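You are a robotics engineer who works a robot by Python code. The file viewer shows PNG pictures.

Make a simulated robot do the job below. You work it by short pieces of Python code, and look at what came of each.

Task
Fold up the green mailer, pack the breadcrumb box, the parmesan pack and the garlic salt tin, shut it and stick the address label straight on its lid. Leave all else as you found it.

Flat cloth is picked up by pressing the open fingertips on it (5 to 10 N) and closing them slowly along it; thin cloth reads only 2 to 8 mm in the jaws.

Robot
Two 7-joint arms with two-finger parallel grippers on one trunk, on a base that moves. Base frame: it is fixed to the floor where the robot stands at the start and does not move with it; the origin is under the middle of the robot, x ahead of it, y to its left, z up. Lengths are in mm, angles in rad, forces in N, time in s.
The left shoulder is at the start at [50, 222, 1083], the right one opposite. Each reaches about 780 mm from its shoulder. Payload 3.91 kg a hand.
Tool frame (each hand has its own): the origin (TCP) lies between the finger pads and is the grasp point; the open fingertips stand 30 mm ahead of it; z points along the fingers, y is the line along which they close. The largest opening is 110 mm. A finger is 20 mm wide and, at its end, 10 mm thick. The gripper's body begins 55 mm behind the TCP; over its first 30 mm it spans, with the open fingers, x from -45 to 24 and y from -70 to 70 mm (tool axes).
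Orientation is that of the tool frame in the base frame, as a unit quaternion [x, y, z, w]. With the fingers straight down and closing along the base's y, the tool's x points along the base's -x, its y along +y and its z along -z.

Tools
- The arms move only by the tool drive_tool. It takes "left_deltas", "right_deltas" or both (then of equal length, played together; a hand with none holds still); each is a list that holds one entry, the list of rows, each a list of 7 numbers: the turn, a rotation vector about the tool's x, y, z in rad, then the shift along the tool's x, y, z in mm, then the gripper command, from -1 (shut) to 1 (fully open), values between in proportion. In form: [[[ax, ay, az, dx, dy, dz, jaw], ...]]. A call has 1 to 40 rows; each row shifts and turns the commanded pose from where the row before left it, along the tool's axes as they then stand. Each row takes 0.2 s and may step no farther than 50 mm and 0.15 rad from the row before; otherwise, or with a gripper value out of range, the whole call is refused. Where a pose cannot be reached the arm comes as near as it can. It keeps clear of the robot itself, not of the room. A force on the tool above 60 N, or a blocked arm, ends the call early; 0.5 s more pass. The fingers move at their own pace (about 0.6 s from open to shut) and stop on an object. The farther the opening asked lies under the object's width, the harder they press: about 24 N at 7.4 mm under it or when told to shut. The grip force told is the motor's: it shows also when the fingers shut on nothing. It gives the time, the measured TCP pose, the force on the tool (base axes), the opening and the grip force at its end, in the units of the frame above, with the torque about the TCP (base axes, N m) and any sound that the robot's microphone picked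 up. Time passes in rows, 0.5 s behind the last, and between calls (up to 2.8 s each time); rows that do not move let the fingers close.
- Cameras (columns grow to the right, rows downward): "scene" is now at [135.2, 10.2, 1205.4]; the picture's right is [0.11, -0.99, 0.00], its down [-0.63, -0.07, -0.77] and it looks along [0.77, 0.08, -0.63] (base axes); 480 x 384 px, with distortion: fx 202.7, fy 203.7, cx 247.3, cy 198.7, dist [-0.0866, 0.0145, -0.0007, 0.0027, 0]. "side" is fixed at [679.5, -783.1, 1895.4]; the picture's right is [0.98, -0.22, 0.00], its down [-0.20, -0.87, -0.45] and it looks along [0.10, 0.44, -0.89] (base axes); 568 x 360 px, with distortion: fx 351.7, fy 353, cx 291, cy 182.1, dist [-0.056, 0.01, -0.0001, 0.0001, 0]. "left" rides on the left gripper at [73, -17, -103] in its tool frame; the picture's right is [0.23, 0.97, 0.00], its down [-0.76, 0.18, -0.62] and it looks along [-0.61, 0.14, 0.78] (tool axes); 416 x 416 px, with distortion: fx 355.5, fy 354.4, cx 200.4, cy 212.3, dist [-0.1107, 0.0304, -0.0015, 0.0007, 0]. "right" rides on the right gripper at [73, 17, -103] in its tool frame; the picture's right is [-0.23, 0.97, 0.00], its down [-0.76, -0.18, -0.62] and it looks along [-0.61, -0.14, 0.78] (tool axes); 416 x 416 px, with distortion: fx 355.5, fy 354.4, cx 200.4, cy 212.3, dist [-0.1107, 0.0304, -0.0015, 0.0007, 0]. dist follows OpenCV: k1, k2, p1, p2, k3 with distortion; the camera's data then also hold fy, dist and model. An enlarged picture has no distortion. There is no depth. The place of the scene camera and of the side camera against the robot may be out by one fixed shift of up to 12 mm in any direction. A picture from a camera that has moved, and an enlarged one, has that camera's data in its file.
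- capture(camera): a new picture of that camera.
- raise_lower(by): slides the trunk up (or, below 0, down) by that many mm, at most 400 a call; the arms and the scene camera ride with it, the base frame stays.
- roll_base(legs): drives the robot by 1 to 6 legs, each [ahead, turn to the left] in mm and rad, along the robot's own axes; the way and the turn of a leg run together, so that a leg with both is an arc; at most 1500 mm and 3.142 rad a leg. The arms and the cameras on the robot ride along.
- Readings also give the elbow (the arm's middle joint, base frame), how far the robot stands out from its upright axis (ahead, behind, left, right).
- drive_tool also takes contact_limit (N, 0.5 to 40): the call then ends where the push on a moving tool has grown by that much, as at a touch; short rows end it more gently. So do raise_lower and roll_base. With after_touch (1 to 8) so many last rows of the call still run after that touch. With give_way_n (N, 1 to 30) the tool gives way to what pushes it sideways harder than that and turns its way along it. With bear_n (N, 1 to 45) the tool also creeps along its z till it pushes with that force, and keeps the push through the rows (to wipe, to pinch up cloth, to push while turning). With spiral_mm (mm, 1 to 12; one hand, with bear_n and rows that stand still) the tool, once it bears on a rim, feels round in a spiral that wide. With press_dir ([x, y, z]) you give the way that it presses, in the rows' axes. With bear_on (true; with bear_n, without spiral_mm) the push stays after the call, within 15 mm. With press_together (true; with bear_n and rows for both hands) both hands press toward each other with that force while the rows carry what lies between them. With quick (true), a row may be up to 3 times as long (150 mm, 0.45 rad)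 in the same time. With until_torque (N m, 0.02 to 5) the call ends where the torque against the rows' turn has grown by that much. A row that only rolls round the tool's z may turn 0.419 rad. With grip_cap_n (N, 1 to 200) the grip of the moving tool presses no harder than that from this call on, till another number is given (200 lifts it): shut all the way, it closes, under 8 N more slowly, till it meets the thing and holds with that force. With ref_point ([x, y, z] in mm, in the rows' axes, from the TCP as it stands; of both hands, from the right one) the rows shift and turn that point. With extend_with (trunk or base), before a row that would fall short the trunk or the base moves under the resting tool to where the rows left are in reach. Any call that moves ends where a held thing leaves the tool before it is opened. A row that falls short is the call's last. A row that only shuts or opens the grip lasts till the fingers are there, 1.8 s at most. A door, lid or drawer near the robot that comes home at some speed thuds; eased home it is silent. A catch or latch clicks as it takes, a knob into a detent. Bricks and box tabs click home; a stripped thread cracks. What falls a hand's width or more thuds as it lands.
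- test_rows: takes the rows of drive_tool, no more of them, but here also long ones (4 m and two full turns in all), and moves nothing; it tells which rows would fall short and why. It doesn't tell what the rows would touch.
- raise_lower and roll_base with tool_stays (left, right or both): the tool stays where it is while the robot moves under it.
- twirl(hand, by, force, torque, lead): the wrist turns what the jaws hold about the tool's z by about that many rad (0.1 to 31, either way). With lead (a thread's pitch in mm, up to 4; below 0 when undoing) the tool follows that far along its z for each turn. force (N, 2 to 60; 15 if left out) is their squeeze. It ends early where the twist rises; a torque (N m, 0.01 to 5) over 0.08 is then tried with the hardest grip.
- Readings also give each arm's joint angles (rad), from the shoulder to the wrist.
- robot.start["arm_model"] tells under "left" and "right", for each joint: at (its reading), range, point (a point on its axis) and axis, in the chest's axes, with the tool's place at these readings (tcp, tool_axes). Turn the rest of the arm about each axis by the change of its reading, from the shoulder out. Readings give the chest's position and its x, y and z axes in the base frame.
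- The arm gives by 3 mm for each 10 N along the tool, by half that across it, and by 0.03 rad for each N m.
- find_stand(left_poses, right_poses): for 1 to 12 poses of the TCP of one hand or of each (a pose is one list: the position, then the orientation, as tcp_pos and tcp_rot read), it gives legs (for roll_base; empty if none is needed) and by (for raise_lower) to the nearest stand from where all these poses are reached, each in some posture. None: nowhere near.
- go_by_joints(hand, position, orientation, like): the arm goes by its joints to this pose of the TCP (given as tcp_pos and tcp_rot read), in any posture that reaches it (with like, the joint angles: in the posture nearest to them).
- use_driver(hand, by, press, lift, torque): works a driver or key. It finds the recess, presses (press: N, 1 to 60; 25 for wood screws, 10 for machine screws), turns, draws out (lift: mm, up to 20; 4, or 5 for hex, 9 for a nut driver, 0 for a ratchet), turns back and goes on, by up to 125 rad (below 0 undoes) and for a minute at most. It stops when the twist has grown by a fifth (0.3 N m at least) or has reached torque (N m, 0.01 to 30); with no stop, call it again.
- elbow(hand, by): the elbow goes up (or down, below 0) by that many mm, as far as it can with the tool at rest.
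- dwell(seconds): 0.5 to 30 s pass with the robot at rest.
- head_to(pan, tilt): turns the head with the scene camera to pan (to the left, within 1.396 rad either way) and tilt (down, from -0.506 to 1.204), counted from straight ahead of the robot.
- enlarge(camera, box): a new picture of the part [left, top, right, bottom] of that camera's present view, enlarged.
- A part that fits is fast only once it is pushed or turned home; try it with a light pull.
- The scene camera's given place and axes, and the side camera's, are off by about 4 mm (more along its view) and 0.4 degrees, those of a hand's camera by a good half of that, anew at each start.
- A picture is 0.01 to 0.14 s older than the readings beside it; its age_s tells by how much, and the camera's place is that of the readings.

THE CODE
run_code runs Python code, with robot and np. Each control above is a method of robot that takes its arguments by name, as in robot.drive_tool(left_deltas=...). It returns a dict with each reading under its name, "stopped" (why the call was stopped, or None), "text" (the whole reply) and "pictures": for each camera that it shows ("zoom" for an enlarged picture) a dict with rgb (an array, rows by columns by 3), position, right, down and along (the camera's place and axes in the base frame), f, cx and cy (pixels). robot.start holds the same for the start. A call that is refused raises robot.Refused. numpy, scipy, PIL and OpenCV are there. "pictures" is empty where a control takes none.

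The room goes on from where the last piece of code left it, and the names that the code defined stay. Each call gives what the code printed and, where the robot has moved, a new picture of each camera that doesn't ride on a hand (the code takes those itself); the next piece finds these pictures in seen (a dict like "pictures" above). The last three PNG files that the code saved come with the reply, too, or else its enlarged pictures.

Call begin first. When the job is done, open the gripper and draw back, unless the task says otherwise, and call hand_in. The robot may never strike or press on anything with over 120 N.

Request:
begin()

```text
The code runs in /workdir/runs/start0.
t: 0.0
left_tcp_pos: [512.3, 110.8, 1009.9]
left_tcp_rot: [0.001, 1.0, 0.001, 0.0]
left_wrist_force: [0.0, 0.7, -0.8]
left_wrist_torque: [-0.05, -0.02, -0.01]
left_opening: 109.9
left_finger_force: 0.0
left_joint angles: [1.641, 0.391, -1.279, 1.309, -1.59, 1.894, -2.217]
left_elbow: [330.2, 319.5, 1108.6]
right_tcp_pos: [335.0, -225.3, 964.0]
right_tcp_rot: [0.0, 1.0, 0.0, 0.0]
right_wrist_force: [0.2, 0.4, 0.6]
right_wrist_torque: [0.0, -0.03, -0.02]
right_opening: 110.0
right_finger_force: 0.0
right_joint angles: [1.196, 0.977, -0.857, 2.232, 1.649, -2.011, 1.199]
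right_elbow: [223.0, -460.8, 1030.1]
trunk travel left (down, up): [-325.0, 157.0]
robot x, y, heading: [-2.2, -1.5, 0.001]
stands out: [559.0, 293.0, 388.0, 530.0]
chest position: [-0.1, -1.0, 1083.2]
chest axes: [[1.0, 0.0, 0.0], [0.0, 1.0, 0.0], [0.0, 0.0, 1.0]]
head pan, tilt: [0.106, 0.686]
at 0 s; pictures: scene, side
```

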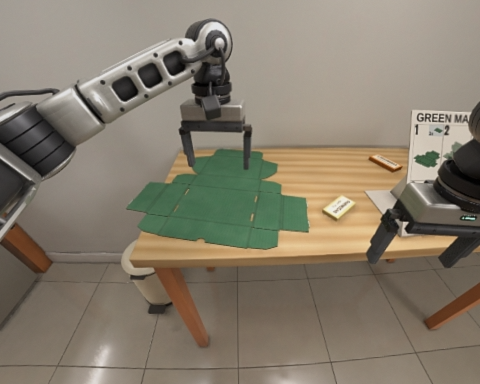

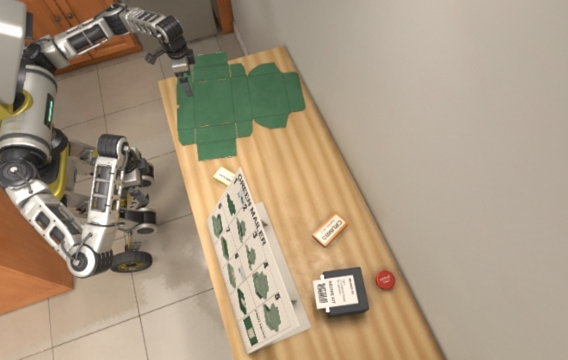

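```python
print(robot.start.keys())
print(robot.start.get('arm_model'))
from PIL import Image
import os
def save(p,name):
    Image.fromarray(p['rgb']).save(name)
r=robot.enlarge(camera='side',box=[190,150,330,360]); save(r['pictures']['zoom'],'a.png'); print(r['pictures']['zoom']['rgb'].shape)
r=robot.enlarge(camera='side',box=[160,40,320,180]); save(r['pictures']['zoom'],'b.png')
r=robot.enlarge(camera='side',box=[290,200,410,330]); save(r['pictures']['zoom'],'c.png')
print(r['text'])
print({k:v for k,v in r['pictures']['zoom'].items() if k!='rgb'})
```

```text
dict_keys(['stopped', 'text', 't', 'left_tcp_pos', 'left_tcp_rot', 'left_wrist_force', 'left_wrist_torque', 'left_opening', 'left_finger_force', 'left_joint angles', 'left_elbow', 'right_tcp_pos', 'right_tcp_rot', 'right_wrist_force', 'right_wrist_torque', 'right_opening', 'right_finger_force', 'right_joint angles', 'right_elbow', 'trunk travel left (down, up)', 'robot x, y, heading', 'stands out', 'chest position', 'chest axes', 'head pan, tilt', 'pictures', 'arm_model'])
{'left': {'at': [1.64131, 0.39008, -1.28002, 1.30865, -1.58965, 1.89421, -2.21657], 'range': [[-1.15192, 2.96706], [-0.40143, 2.56563], [-2.56563, 2.56563], [0.03491, 2.51327], [-2.86234, 2.86234], [-2.00713, 2.00713], [-3.00197, 3.00197]], 'point': [[50.0, 157.8, 0.0], [50.0, 222.2, 0.0], [132.4, 256.2, 5.8], [331.4, 317.7, 25.6], [400.1, 259.8, 54.5], [511.8, 111.5, 116.8], [511.8, 111.6, 61.8]], 'axis': [[0.0, -1.0, 0.0], [-0.0704, 0.0, 0.9975], [-0.9226, -0.3803, -0.0651], [0.1762, -0.2651, -0.948], [-0.5706, 0.7572, -0.3178], [0.7986, 0.6018, 0.0], [0.0, 0.0, 1.0]], 'slides': [False, False, False, False, False, False, False], 'tcp': [511.8, 111.6, -73.2], 'tool_axes': [[-1.0, 0.0001, 0.0], [0.0001, 1.0, 0.0], [0.0, 0.0, -1.0]]}, 'right':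 {'at': [1.1959, 0.97721, -0.85731, 2.23228, 1.64986, -2.00992, 1.19834], 'range': [[-1.15192, 2.96706], [-0.40143, 2.56563], [-2.56563, 2.56563], [0.03491, 2.51327], [-2.86234, 2.86234], [-2.00713, 2.00713], [-3.00197, 3.00197]], 'point': [[50.0, -157.8, 0.0], [50.0, -222.2, 0.0], [96.5, -296.2, -18.3], [221.4, -460.5, -53.4], [270.1, -390.7, -12.8], [334.6, -225.6, 70.5], [334.6, -225.6, 15.5]], 'axis': [[0.0, -1.0, 0.0], [-0.3662, 0.0, -0.9305], [0.5205, -0.8289, -0.2049], [-0.2279, -0.3661, 0.9023], [0.3296, 0.8429, 0.4252], [0.9313, -0.3642, 0.0], [0.0, 0.0, -1.0]], 'slides': [False, False, False, False, False, False, False], 'tcp': [334.6, -225.6, -119.5], 'tool_axes': [[-1.0, 0.0002, 0.0], [0.0002, 1.0, 0.0], [0.0, 0.0, -1.0]]}}
(357, 568, 3)
2.71 times; it has an f, cx and cy of its own
{'position': array([ 679.5, -783.1, 1895.4]), 'right': array([ 0.9759, -0.218 ,  0.    ]), 'down': array([-0.1951, -0.8732, -0.4465]), 'along': array([ 0.0973,  0.4358, -0.8948]), 'f': 952.7, 'cx': 121.5, 'cy': -48.4, 'age_s': 0.096}
at 0 s; pictures: a.png, b.png, c.png
```

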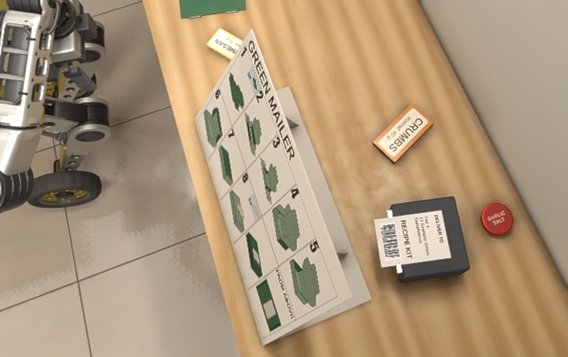

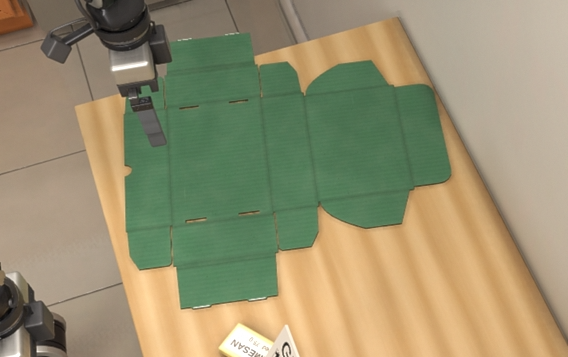

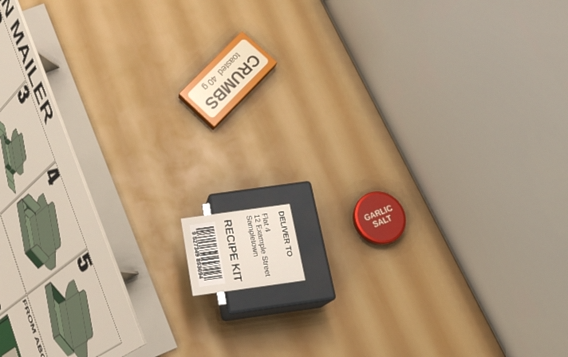

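```python
r=robot.head_to(pan=-0.7,tilt=0.6)
print(r['text'])
for c in ['scene','left','right']:
    p=robot.capture(camera=c)['pictures'][c]; save(p,c+'.png')
```

```text
t: 1.5
left_tcp_pos: [512.3, 110.7, 1009.9]
left_tcp_rot: [0.001, 1.0, 0.001, 0.0]
left_wrist_force: [0.6, -0.3, 0.3]
left_wrist_torque: [0.0, 0.03, -0.02]
left_opening: 109.9
left_finger_force: 0.0
left_joint angles: [1.641, 0.391, -1.279, 1.309, -1.59, 1.894, -2.217]
left_elbow: [330.2, 319.5, 1108.6]
right_tcp_pos: [335.0, -225.3, 964.0]
right_tcp_rot: [0.0, 1.0, 0.0, 0.0]
right_wrist_force: [0.2, 0.8, 1.0]
right_wrist_torque: [0.01, 0.02, 0.01]
right_opening: 110.0
right_finger_force: 0.0
right_joint angles: [1.196, 0.977, -0.857, 2.232, 1.649, -2.011, 1.199]
right_elbow: [223.0, -460.8, 1030.1]
trunk travel left (down, up): [-325.0, 157.0]
robot x, y, heading: [-2.2, -1.5, 0.001]
stands out: [559.0, 293.0, 388.0, 530.0]
chest position: [-0.1, -1.0, 1083.2]
chest axes: [[1.0, 0.0, 0.0], [0.0, 1.0, 0.0], [0.0, 0.0, 1.0]]
head pan, tilt: [-0.698, 0.6]
at 2 s; pictures: scene, side, scene.png, left.png, right.png
```

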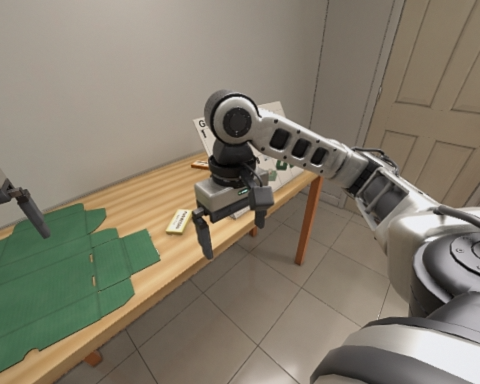

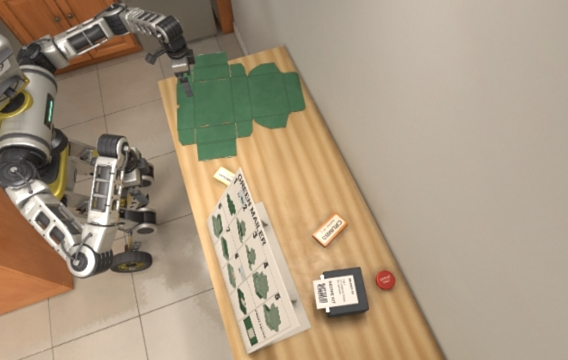

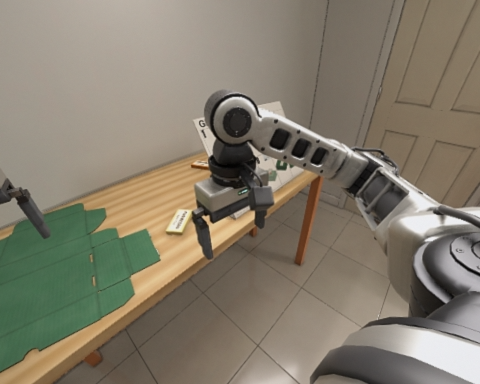

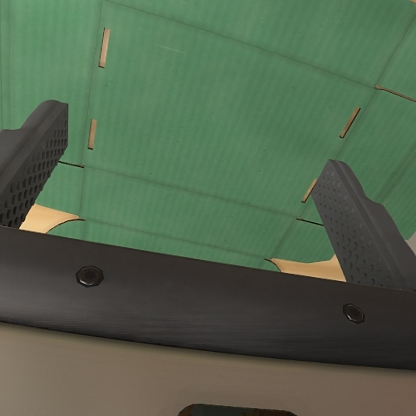

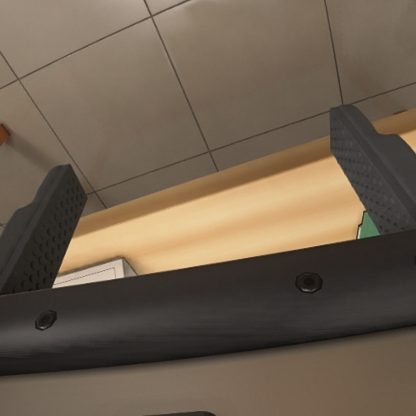

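```python
lib = r'''
import numpy as np, cv2
from scipy.spatial.transform import Rotation as Rot
from PIL import Image, ImageDraw
np.set_printoptions(precision=2, suppress=True, linewidth=150)
S={}   # last state
CMD={} # commanded pose
JAW={'left':1.0,'right':1.0}
def upd(r):
    for k,v in r.items():
        if k not in('pictures','text'): S[k]=v
    return r
def save(p,name): Image.fromarray(p['rgb']).save(name)
def pose(h):
    return np.array(S[h+'_tcp_pos'],float), Rot.from_quat(S[h+'_tcp_rot']).as_matrix()
def unit(v):
    v=np.array(v,float); return v/np.linalg.norm(v)
def frame(z,y):
    z=unit(z); y=np.array(y,float); y=unit(y-z*(y@z)); return np.c_[np.cross(y,z),y,z]
def ray(p,u,v):
    if p.get('dist') is not None and np.any(np.array(p['dist'])!=0):
        K=np.array([[p['f'],0,p['cx']],[0,p.get('fy',p['f']),p['cy']],[0,0,1]],float)
        q=cv2.undistortPointsIter(np.array([[[u,v]]],float),K,np.array(p['dist'],float),None,None,(3,100,1e-9))[0,0]
    else: q=[(u-p['cx'])/p['f'],(v-p['cy'])/p.get('fy',p['f'])]
    return np.array(p['position'],float), unit(np.array(p['right'])*q[0]+np.array(p['down'])*q[1]+np.array(p['along']))
def onz(p,u,v,z):
    o,d=ray(p,u,v); return o+d*(z-o[2])/d[2]
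def onplane(p,u,v,pt,n):
    o,d=ray(p,u,v); n=np.array(n,float); return o+d*((np.array(pt)-o)@n)/(d@n)
def proj(p,X):
    X=np.atleast_2d(np.array(X,float))-np.array(p['position'])
    x=X@np.array(p['right']); y=X@np.array(p['down']); z=X@np.array(p['along'])
    a=x/z;b=y/z
    if p.get('dist') is not None:
        k1,k2,p1,p2,k3=p['dist']; r2=a*a+b*b; f=1+k1*r2+k2*r2**2+k3*r2**3
        a,b=a*f+2*p1*a*b+p2*(r2+2*a*a), b*f+p1*(r2+2*b*b)+2*p2*a*b
    return np.c_[a*p['f']+p['cx'], b*p.get('fy',p['f'])+p['cy']]
def tri(*obs):
    A=np.zeros((3,3));b=np.zeros(3);rs=[]
    for p,u,v in obs:
        o,d=ray(p,u,v);M=np.eye(3)-np.outer(d,d);A+=M;b+=M@o;rs.append((o,M))
    X=np.linalg.solve(A,b)
    return X,[float(np.linalg.norm(M@(X-o))) for o,M in rs]
def ortho(p,x0,x1,y0,y1,z,res=0.5):
    # top view: up = +x, left = +y
    xs=np.arange(x1,x0,-res); ys=np.arange(y1,y0,-res)
    X,Y=np.meshgrid(xs,ys,indexing='ij')
    uv=proj(p,np.c_[X.ravel(),Y.ravel(),np.full(X.size,z)]).astype(np.float32)
    return cv2.remap(p['rgb'],uv[:,0].reshape(X.shape),uv[:,1].reshape(X.shape),cv2.INTER_CUBIC)
def cap(c,name=None):
    r=robot.capture(camera=c); p=r['pictures'][c]
    if name: save(p,name)
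    return p
def zoom(c,box,name=None):
    r=robot.enlarge(camera=c,box=[float(b) for b in box]); p=r['pictures']['zoom']
    if name: save(p,name)
    return p
'''
open('lib.py','w').write(lib); exec(lib)
upd(r)
ps=seen['side']; print({k:v for k,v in ps.items() if k!='rgb'})
p0=robot.start['pictures']['scene']; print({k:v for k,v in p0.items() if k!='rgb'})
print(tri((p0,308,232),(ps,236,156)))
print(tri((p0,277,247),(ps,182,145)))
print(tri((p0,339,207),(ps,226,177)))
print(tri((p0,385,162),(ps,329,229)))
print(tri((p0,308,198),(ps,236,156)))
print(tri((p0,308,232),(ps,199,160)))
print(tri((p0,131,260),(ps,158,81)))
```

```text
{'position': array([ 679.5, -783.1, 1895.4]), 'right': array([ 0.98, -0.22,  0.  ]), 'down': array([-0.2 , -0.87, -0.45]), 'along': array([ 0.1 ,  0.44, -0.89]), 'f': 351.7, 'cx': 291.0, 'cy': 182.1, 'fy': 353.0, 'dist': array([-0.06,  0.01, -0.  ,  0.  ,  0.  ]), 'model': 'radial', 'age_s': 0.041}
{'position': array([ 135.2,   10.2, 1205.4]), 'right': array([ 0.11, -0.99,  0.  ]), 'down': array([-0.63, -0.07, -0.77]), 'along': array([ 0.77,  0.08, -0.63]), 'f': 202.7, 'cx': 247.3, 'cy': 198.7, 'fy': 203.7, 'dist': array([-0.09,  0.01, -0.  ,  0.  ,  0.  ]), 'model': 'radial', 'age_s': 0.049}
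(array([ 598.93, -105.83,  743.47]), [41.29020118966726, 41.29020118966708])
(array([440.44, -26.06, 814.81]), [2.9466199177903514, 2.9466199177902426])
(array([ 581.64, -199.92,  831.79]), [2.3181465243823665, 2.3181465243821893])
(array([ 875.81, -454.09,  829.78]), [1.8990739019020377, 1.8990739019019915])
(array([ 626.72, -119.88,  821.59]), [2.9792946583897058, 2.9792946583898536])
(array([ 494.73, -104.44,  816.43]), [3.7189674080988793, 3.7189674080989246])
(array([366.97, 311.33, 807.6 ]), [2.555433158474064, 2.555433158473798])
at 2 s; pictures: none, as the robot has not moved
```

```python
pz=zoom('side',[160,40,320,180])
im=ortho(pz,330,950,-200,450,817,0.7)
Image.fromarray(im).save('a.png')
print(onz(ps,158,81,815),onz(ps,283,46,815),onz(ps,246,352,815),onz(ps,445,355,815))
print(onz(ps,385,280,850),onz(ps,329,229,830),onz(ps,345,292,860), onz(ps,248,352,815),onz(ps,310,328,815),onz(ps,207,216,815))
```

```text
[369.16 307.41 815.  ] [905.31 385.68 815.  ] [ 558.57 -746.27  815.  ] [1101.45 -879.54  815.  ]
[ 992.94 -646.88  850.  ] [ 877.07 -452.61  830.  ] [ 866.6  -654.62  860.  ] [ 564.05 -747.46  815.  ] [ 748.54 -723.68  815.  ] [ 500.39 -317.82  815.  ]
at 2 s; pictures: a.png
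```

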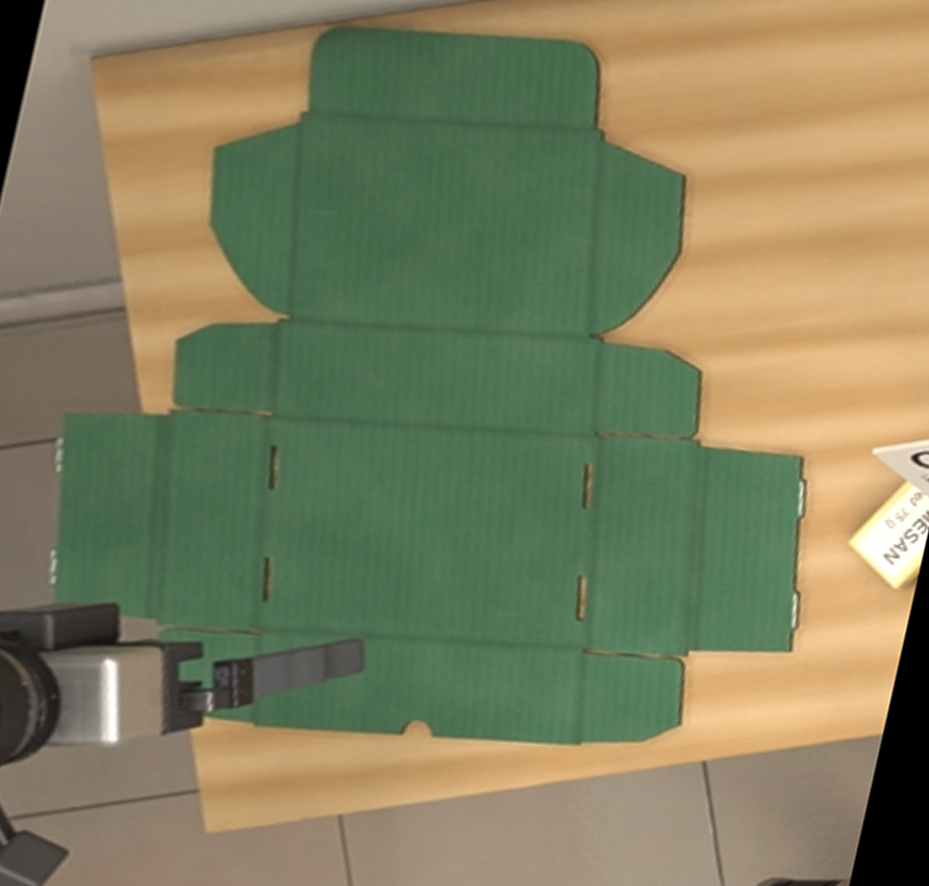

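```python
lib2 = r'''
def rows_between(p0,R0,p1,R1,jaw,step=40,astep=0.12,n=None):
    rv=Rot.from_matrix(R0.T@R1).as_rotvec()
    if n is None: n=int(max(1,np.ceil(np.linalg.norm(p1-p0)/step),np.ceil(np.linalg.norm(rv)/astep)))
    return [(p0+(p1-p0)*i/n, R0@Rot.from_rotvec(rv*i/n).as_matrix(), jaw) for i in range(1,n+1)]
def to_rows(p,R,path):
    rows=[]
    for q,Q,j in path:
        a=Rot.from_matrix(R.T@Q).as_rotvec(); d=R.T@(q-p)
        rows.append([float(x) for x in (*a,*d,j)]); p,R=q,Q
    return rows
def cur(h):
    return CMD[h] if h in CMD else pose(h)
def jw(mm): return float(np.clip(mm/55.0-1,-1,1))
def mkpath(h,wps,step=40,astep=0.12,start=None):
    # wps: list of (p,R,jaw[,n]) ; None keeps
    p,R=start if start is not None else cur(h); j=JAW[h]; path=[]
    for w in wps:
        q=p if w[0] is None else np.array(w[0],float)
        Q=R if len(w)<2 or w[1] is None else w[1]
        if len(w)>2 and w[2] is not None: j=w[2]
        n=w[3] if len(w)>3 else None
        path+=rows_between(p,R,q,Q,j,step,astep,n); p,R=q,Q
    return path
def brief(h):
    p,R=pose(h)
    print(f"  {h}: p={p} z={R[:,2]} y={R[:,1]} F={np.array(S[h+'_wrist_force'])} open={S[h+'_opening']} grip={S[h+'_finger_force']}")
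def run(paths,quiet=False,**kw):
    n=max(len(v) for v in paths.values())
    for h in paths:
        paths[h]=list(paths[h])+[paths[h][-1]]*(n-len(paths[h]))
    for i in range(0,n,40):
        a={}
        for h,path in paths.items():
            p,R=cur(h); a[h+'_deltas']=[to_rows(p,R,path[i:i+40])]
        r=upd(robot.drive_tool(**a,**kw))
        for h,path in paths.items():
            q,Q,j=path[i:i+40][-1]; CMD[h]=(q,Q); JAW[h]=j
            if r['stopped'] or 'bear_n' in kw or 'give_way_n' in kw: CMD.pop(h)
        extra=[l for l in r['text'].split('\n') if not l.startswith(('t:','left_','right_','trunk travel','robot x','stands out','chest ','head pan'))]
        if extra: print('  >>',' | '.join(extra))
        if r['stopped']: print('  STOPPED:',r['stopped']); break
    if not quiet:
        for h,path in paths.items():
            brief(h)
            p,R=pose(h); e=p-path[-1][0]; ea=np.linalg.norm(Rot.from_matrix(R.T@path[-1][1]).as_rotvec())
            if np.linalg.norm(e)>2.5 or ea>0.03: print('     err',e,round(ea,3))
    return r
def go(h,*wps,step=40,astep=0.12,quiet=False,**kw):
    return run({h:mkpath(h,wps,step,astep)},quiet=quiet,**kw)
def test(h,*wps):
    p,R=cur(h); path=mkpath(h,wps,150,0.45)
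    r=robot.test_rows(**{h+'_deltas':[to_rows(p,R,path)]}); print(len(path),'rows:',r['text']); return r
def quat(R): return [float(x) for x in Rot.from_matrix(R).as_quat()]
def gj(h,p,R,like=None):
    kw={} if like is None else {'like':[float(x) for x in like]}
    r=upd(robot.go_by_joints(hand=h,position=[float(x) for x in p],orientation=quat(R),**kw)); CMD.pop(h,None)
    if r['stopped']: print('STOPPED',r['stopped'])
    brief(h); print('  joints',S[h+'_joint angles']); return r
def Rz(a): return Rot.from_euler('z',a,degrees=True).as_matrix()
def Rax(ax,a): return Rot.from_rotvec(unit(ax)*np.radians(a)).as_matrix()
DOWN=frame([0,0,-1],[0,1,0])
'''
open('lib2.py','w').write(lib2); exec(lib2)
Rc=Rax([0,1,0],-45)@DOWN
print(Rc)
test('right',([340,-450,1060],Rc))
```

```text
[[-0.71  0.    0.71]
 [ 0.    1.    0.  ]
 [-0.71  0.   -0.71]]
2 rows: every row is in reach
at 2 s; pictures: scene, side
```

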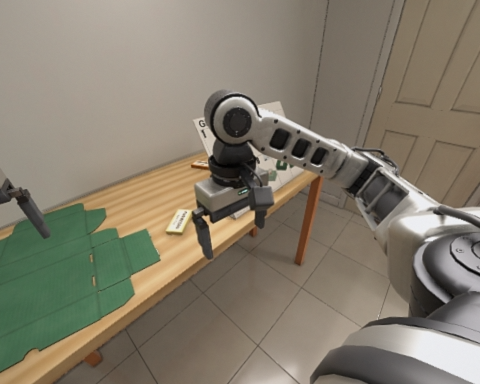

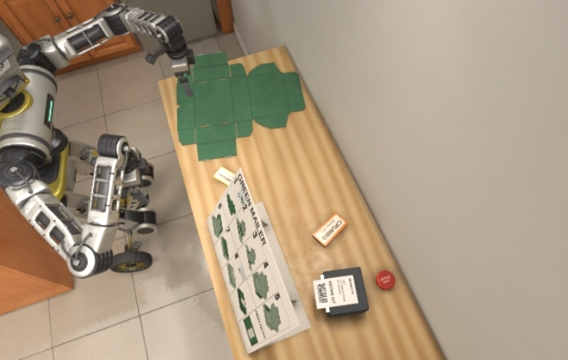

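```python
for z in (0,500,900): print(onz(ps,97,290,z),onz(ps,0,330,z),onz(ps,0,195,z))
go('right',([340,-450,1060],Rc))
print(S['right_elbow'],S['right_joint angles'])
p=cap('right','a.png')
```

```text
[-262.36 -259.27    0.  ] [-768.4  -363.03    0.  ] [-875.21  442.94    0.  ]
[ -13.9  -397.45  500.  ] [-386.45 -473.84  500.  ] [-465.08  119.51  500.  ]
[ 184.87 -508.    900.  ] [ -80.89 -562.49  900.  ] [-136.98 -139.23  900.  ]
  >> right joints allow a turn about the tool's z of: [2.793, -3.142]
  right: p=[ 338.9 -452.3 1057.1] z=[ 0.71 -0.   -0.7 ] y=[-0.  1. -0.] F=[ 0.  -0.2 -0.6] open=110.0 grip=0.0
     err [-1.1 -2.3 -2.9] 0.005
[-71.7, -490.7, 1116.1] [1.37, 2.066, -1.014, 2.215, 1.707, -1.042, 0.237]
at 3 s; pictures: scene, side, a.png
```

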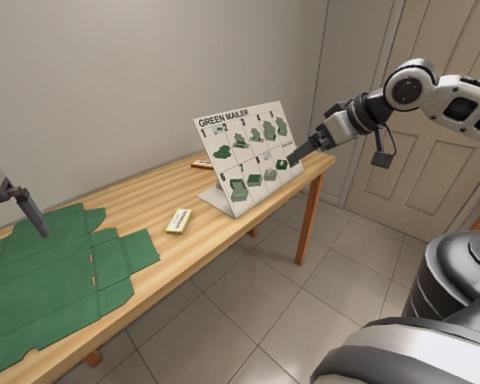

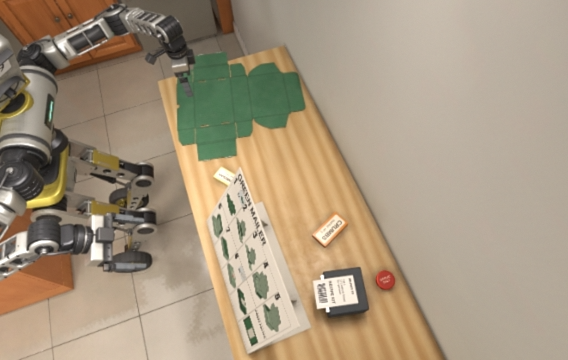

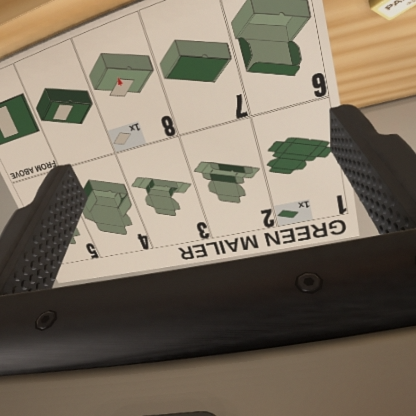

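```python
def zr(c,box,name,rot=True):
    p=zoom(c,box); im=Image.fromarray(p['rgb'])
    if rot: im=im.rotate(180)
    im=im.resize((im.width*2,im.height*2),Image.BICUBIC); im.save(name); return p
zr('right',[190,110,350,270],'a.png')
zr('right',[60,130,220,290],'b.png')
zr('right',[160,0,340,150],'c.png')
```

```text
at 3 s; pictures: a.png, b.png, c.png
```

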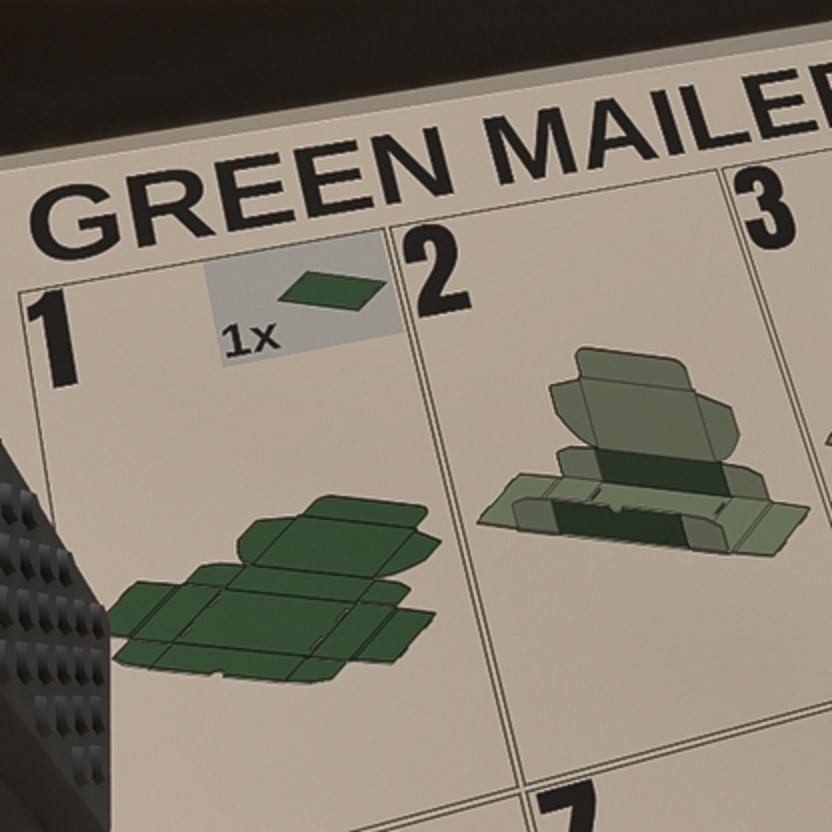

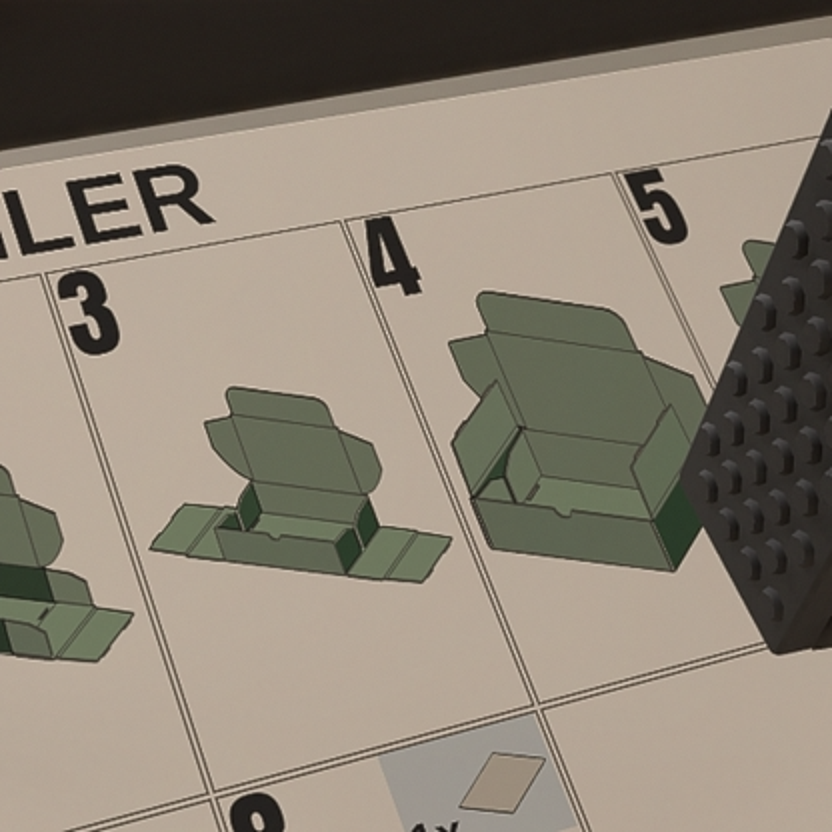

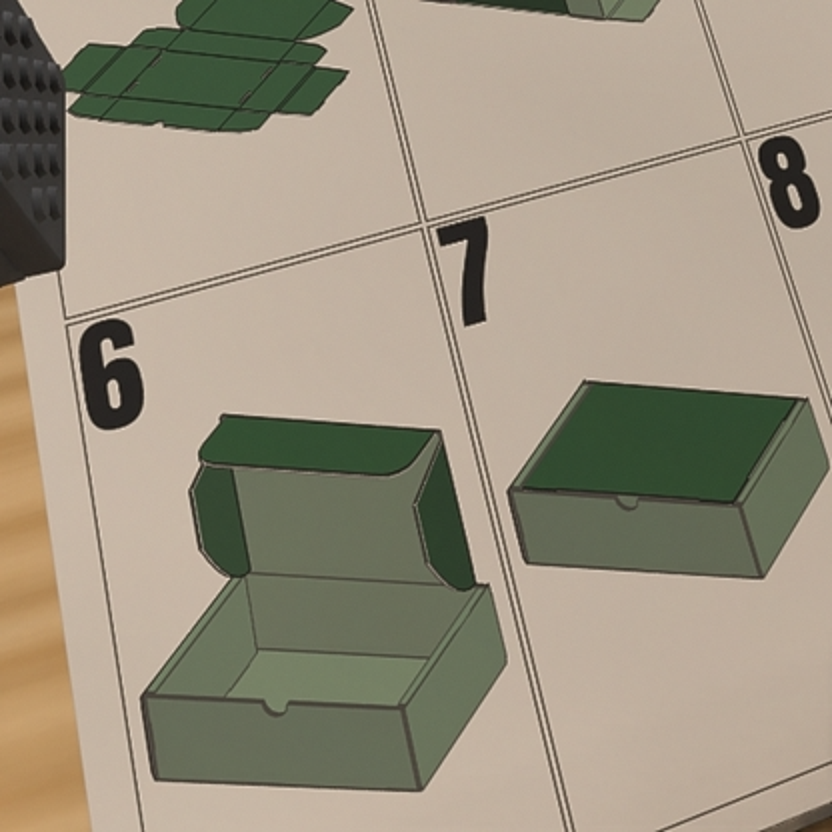

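```python
go('right',([390,-560,1060],Rax([0,1,0],-40)@DOWN))
p=cap('right','a.png')
zr('right',[60,0,270,210],'b.png')
```

```text
>> right joints allow a turn about the tool's z of: [3.142, -2.793]
  right: p=[ 388.4 -560.6 1058.6] z=[ 0.64  0.   -0.77] y=[-0.  1.  0.] F=[ 0.2 -0.2  0. ] open=110.0 grip=0.1
at 5 s; pictures: scene, side, a.png, b.png
```

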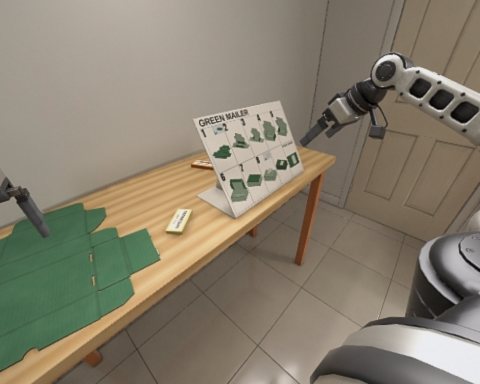

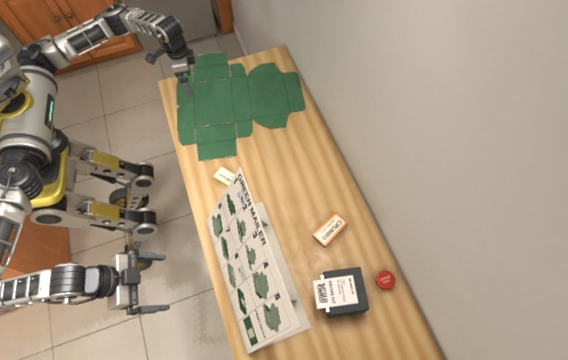

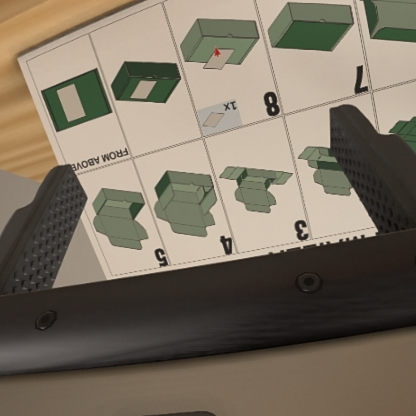

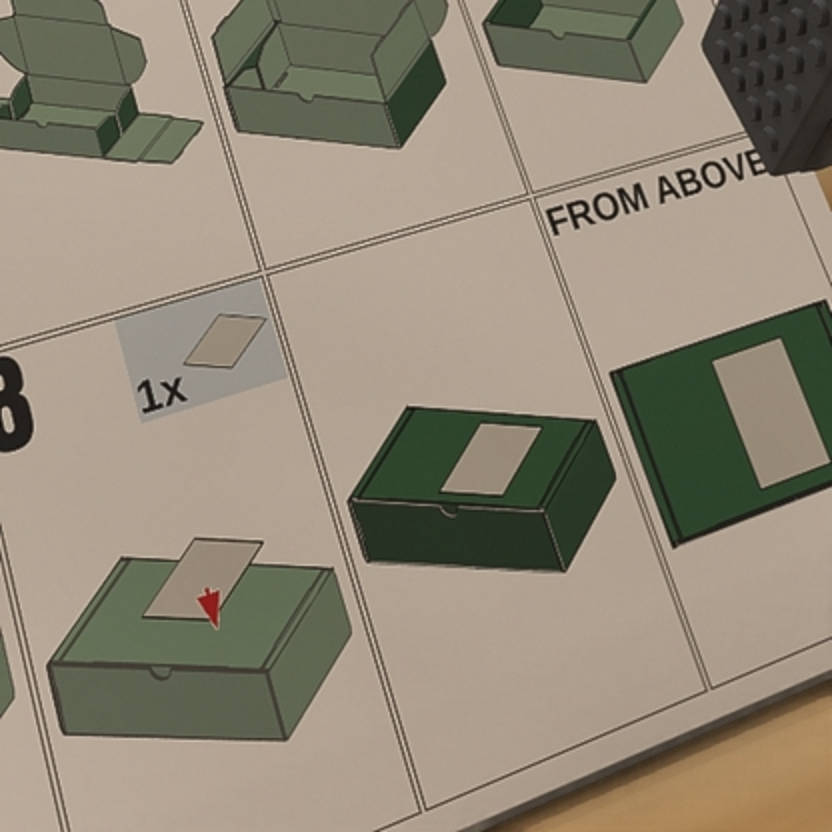

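```python
zr('right',[80,150,230,280],'a.png')
zr('right',[30,40,190,170],'b.png')
go('left',([480,170,1060],DOWN))
robot.head_to(pan=0.25,tilt=0.7)
pl=cap('left','c.png')
```

```text
>> left joints allow a turn about the tool's z of: [0.698, -5.585]
  left: p=[ 480.   171.8 1060.6] z=[ 0. -0. -1.] y=[0. 1. 0.] F=[-0.7 -0.3  0.2] open=109.9 grip=0.1
at 7 s; pictures: scene, side, a.png, b.png, c.png
```

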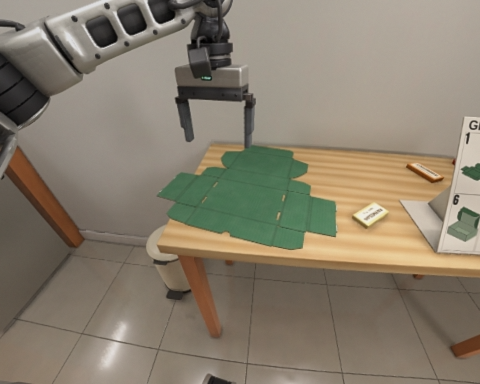

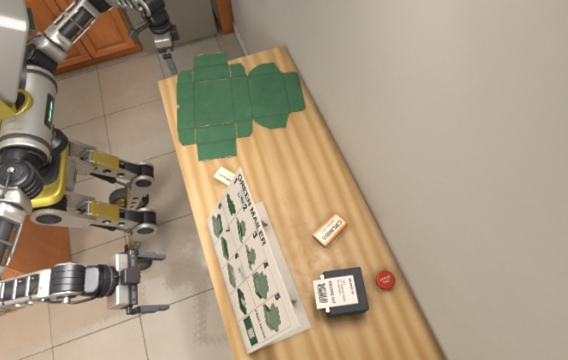

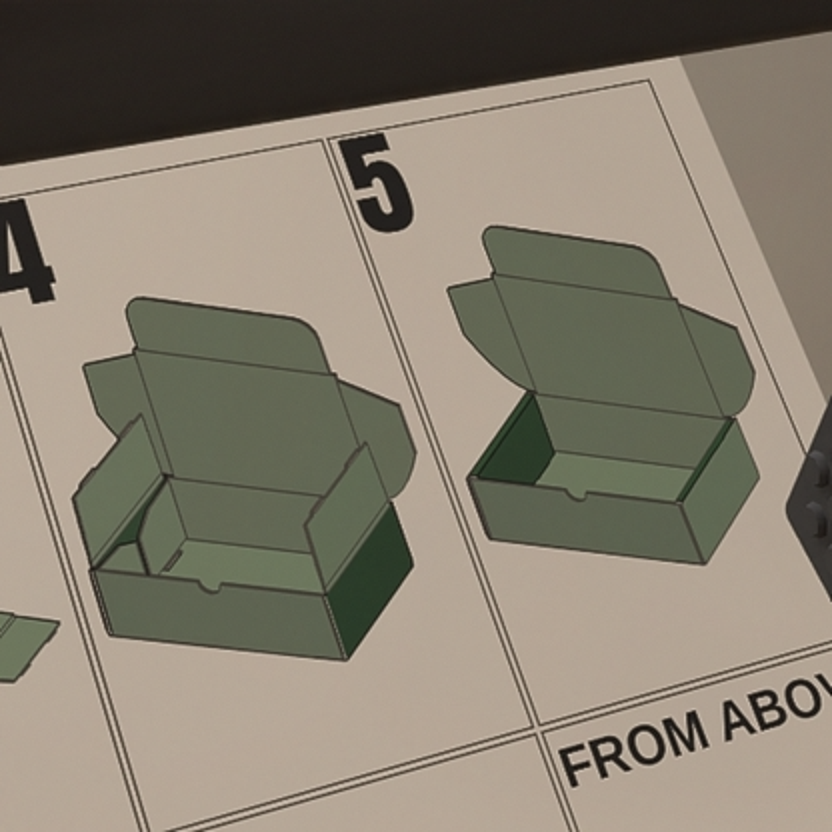

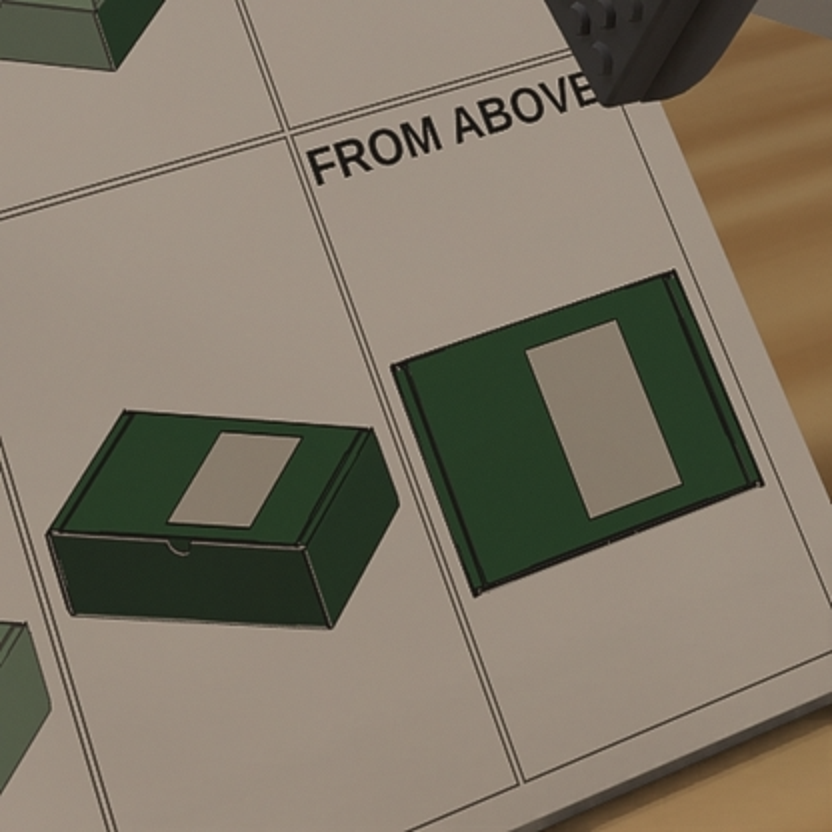

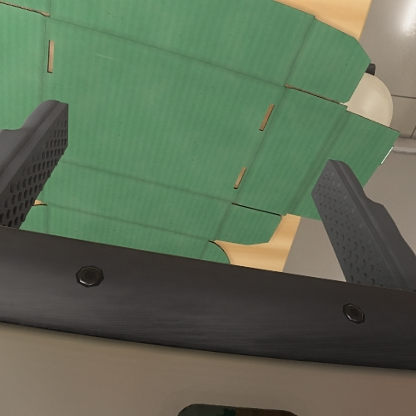

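```python
pz1=zoom('scene',[150,135,345,260],'a.png')
pz2=zoom('side',[165,45,315,170])
Image.fromarray(ortho(pz2,400,950,-150,450,817,0.5)).save('b.png')
Image.fromarray(ortho(pz1,400,950,-150,450,817,0.5)).save('c.png')
```

```text
at 7 s; pictures: a.png, b.png, c.png
```

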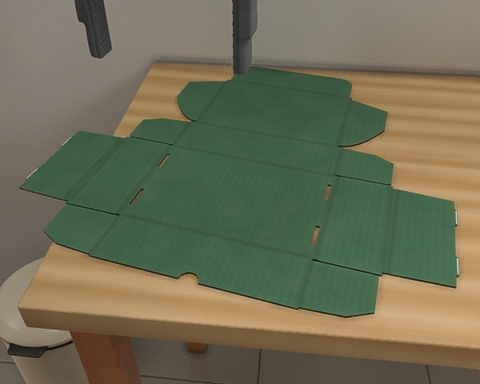

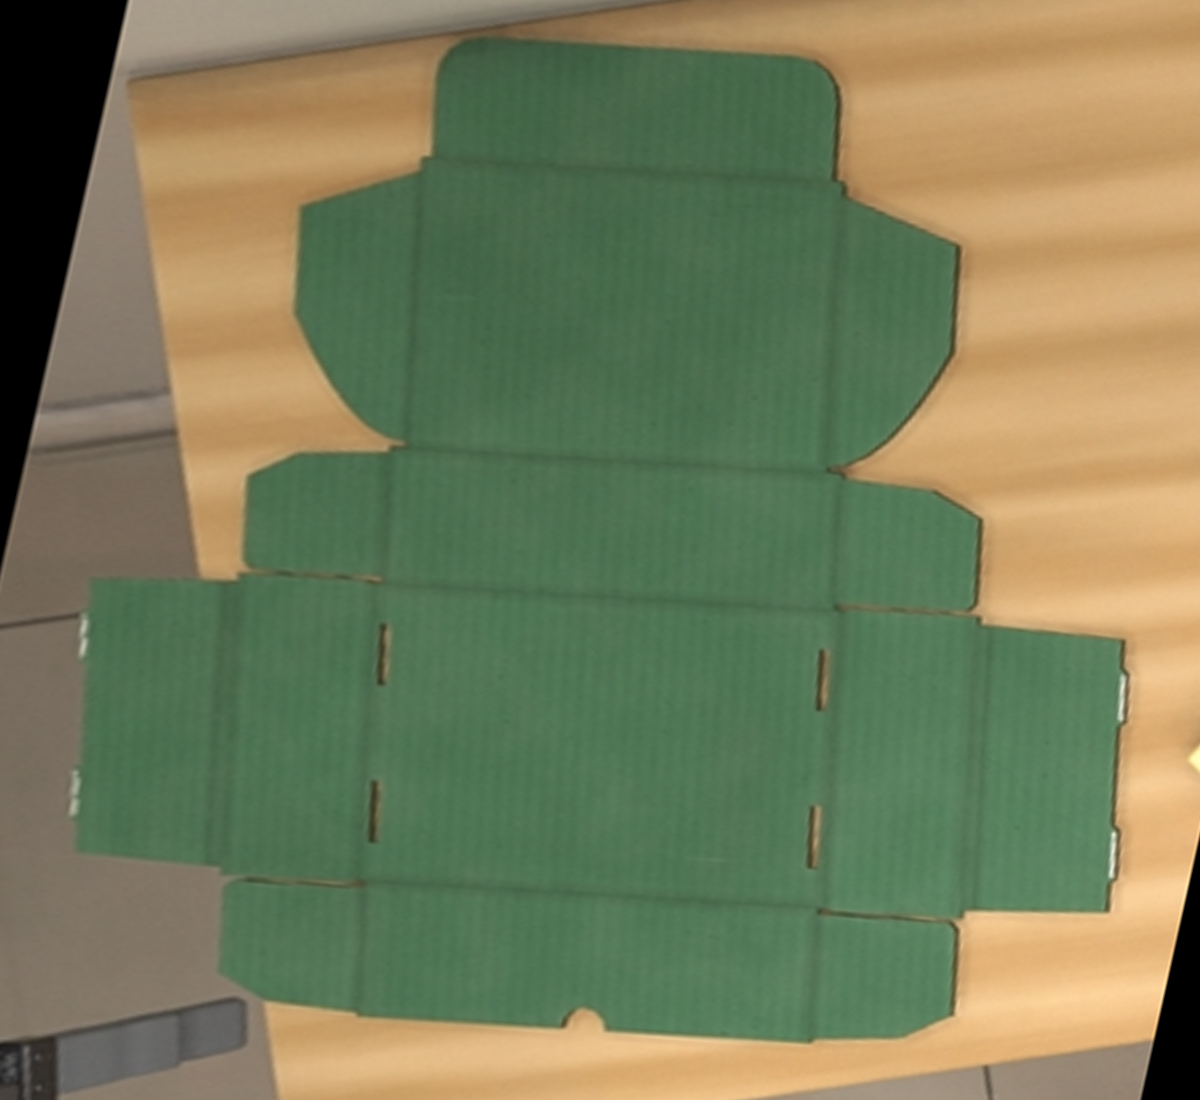

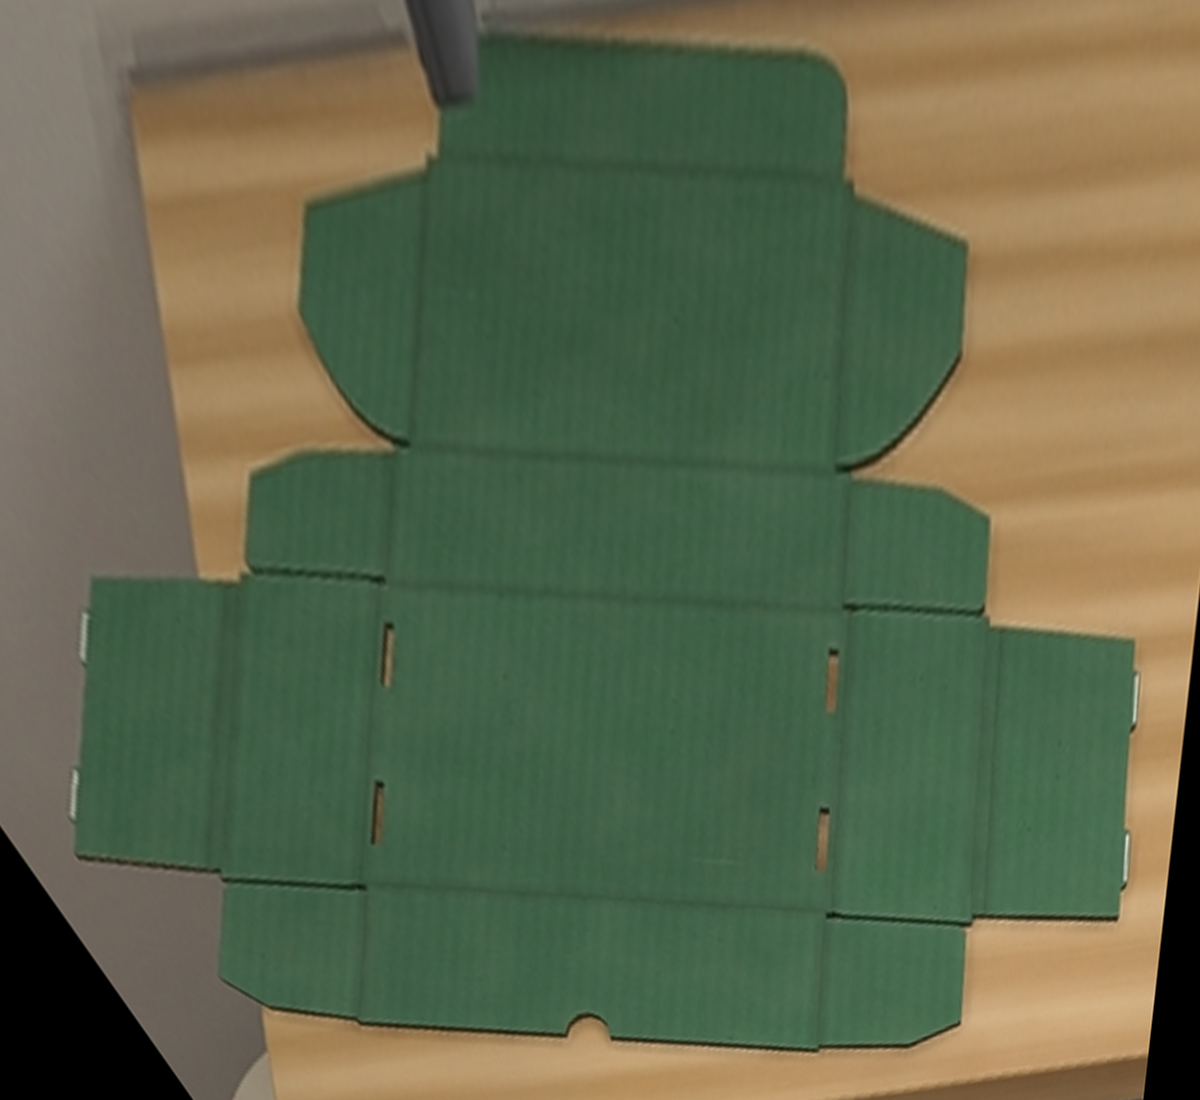

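```python
go('right',([340,-300,1060],Rax([0,1,0],-10)@DOWN))
zoom('side',[0,100,200,330],'a.png')
zoom('scene',[160,50,280,160],'b.png')
r=robot.head_to(pan=0.0,tilt=1.2); upd(r)
print(S['stands out'])
p=cap('scene','c.png')
ps=cap('side')
for uv in [(133,261),(140,175),(140,217),(152,261),(153,175)]: print(uv,onz(ps,*uv,100))
```

```text
  >> right joints allow a turn about the tool's z of: [2.094, -3.84]
  right: p=[ 337.  -298.4 1061.3] z=[ 0.17 -0.   -0.99] y=[ 0.  1. -0.] F=[ 0.   0.1 -0.1] open=110.0 grip=0.0
     err [-3.   1.6  1.3] 0.005
[527.0, 293.0, 438.0, 567.0]
(133, 261) [ -26.36 -175.33  100.  ]
(140, 175) [ 26.58 327.91 100.  ]
(140, 217) [ 18.62  63.79 100.  ]
(152, 261) [  71.84 -196.2   100.  ]
(153, 175) [101.78 311.04 100.  ]
at 10 s; pictures: scene, side, a.png, b.png, c.png
```

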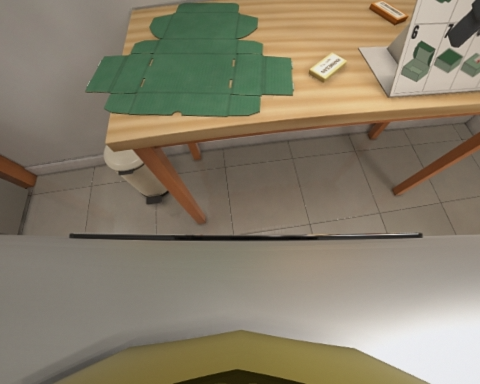

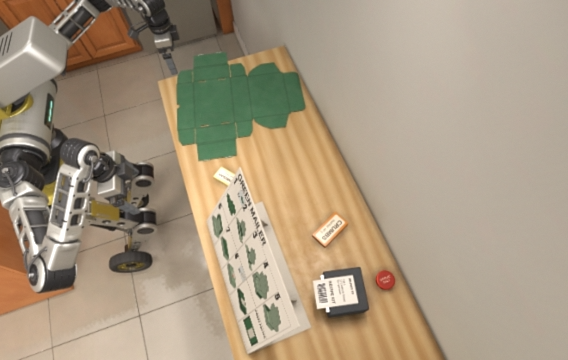

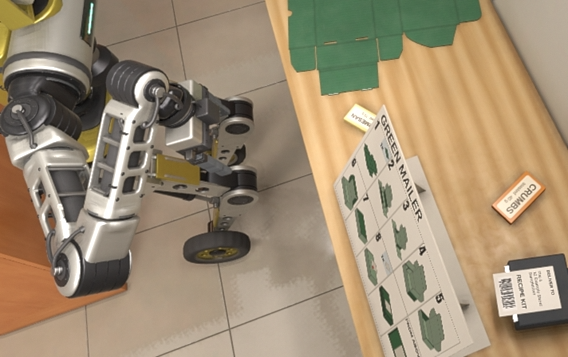

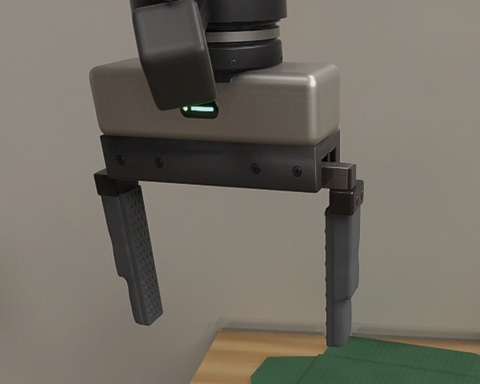

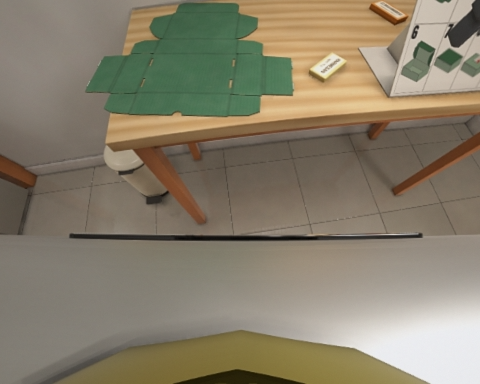

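```python
upd(robot.head_to(pan=1.3,tilt=0.8)); pL=cap('scene','a.png')
upd(robot.head_to(pan=-1.39,tilt=0.8)); pR=cap('scene','b.png')
upd(robot.head_to(pan=0.2,tilt=0.9)); pC=cap('scene','c.png')
```

```text
at 17 s; pictures: scene, side, a.png, b.png, c.png
```

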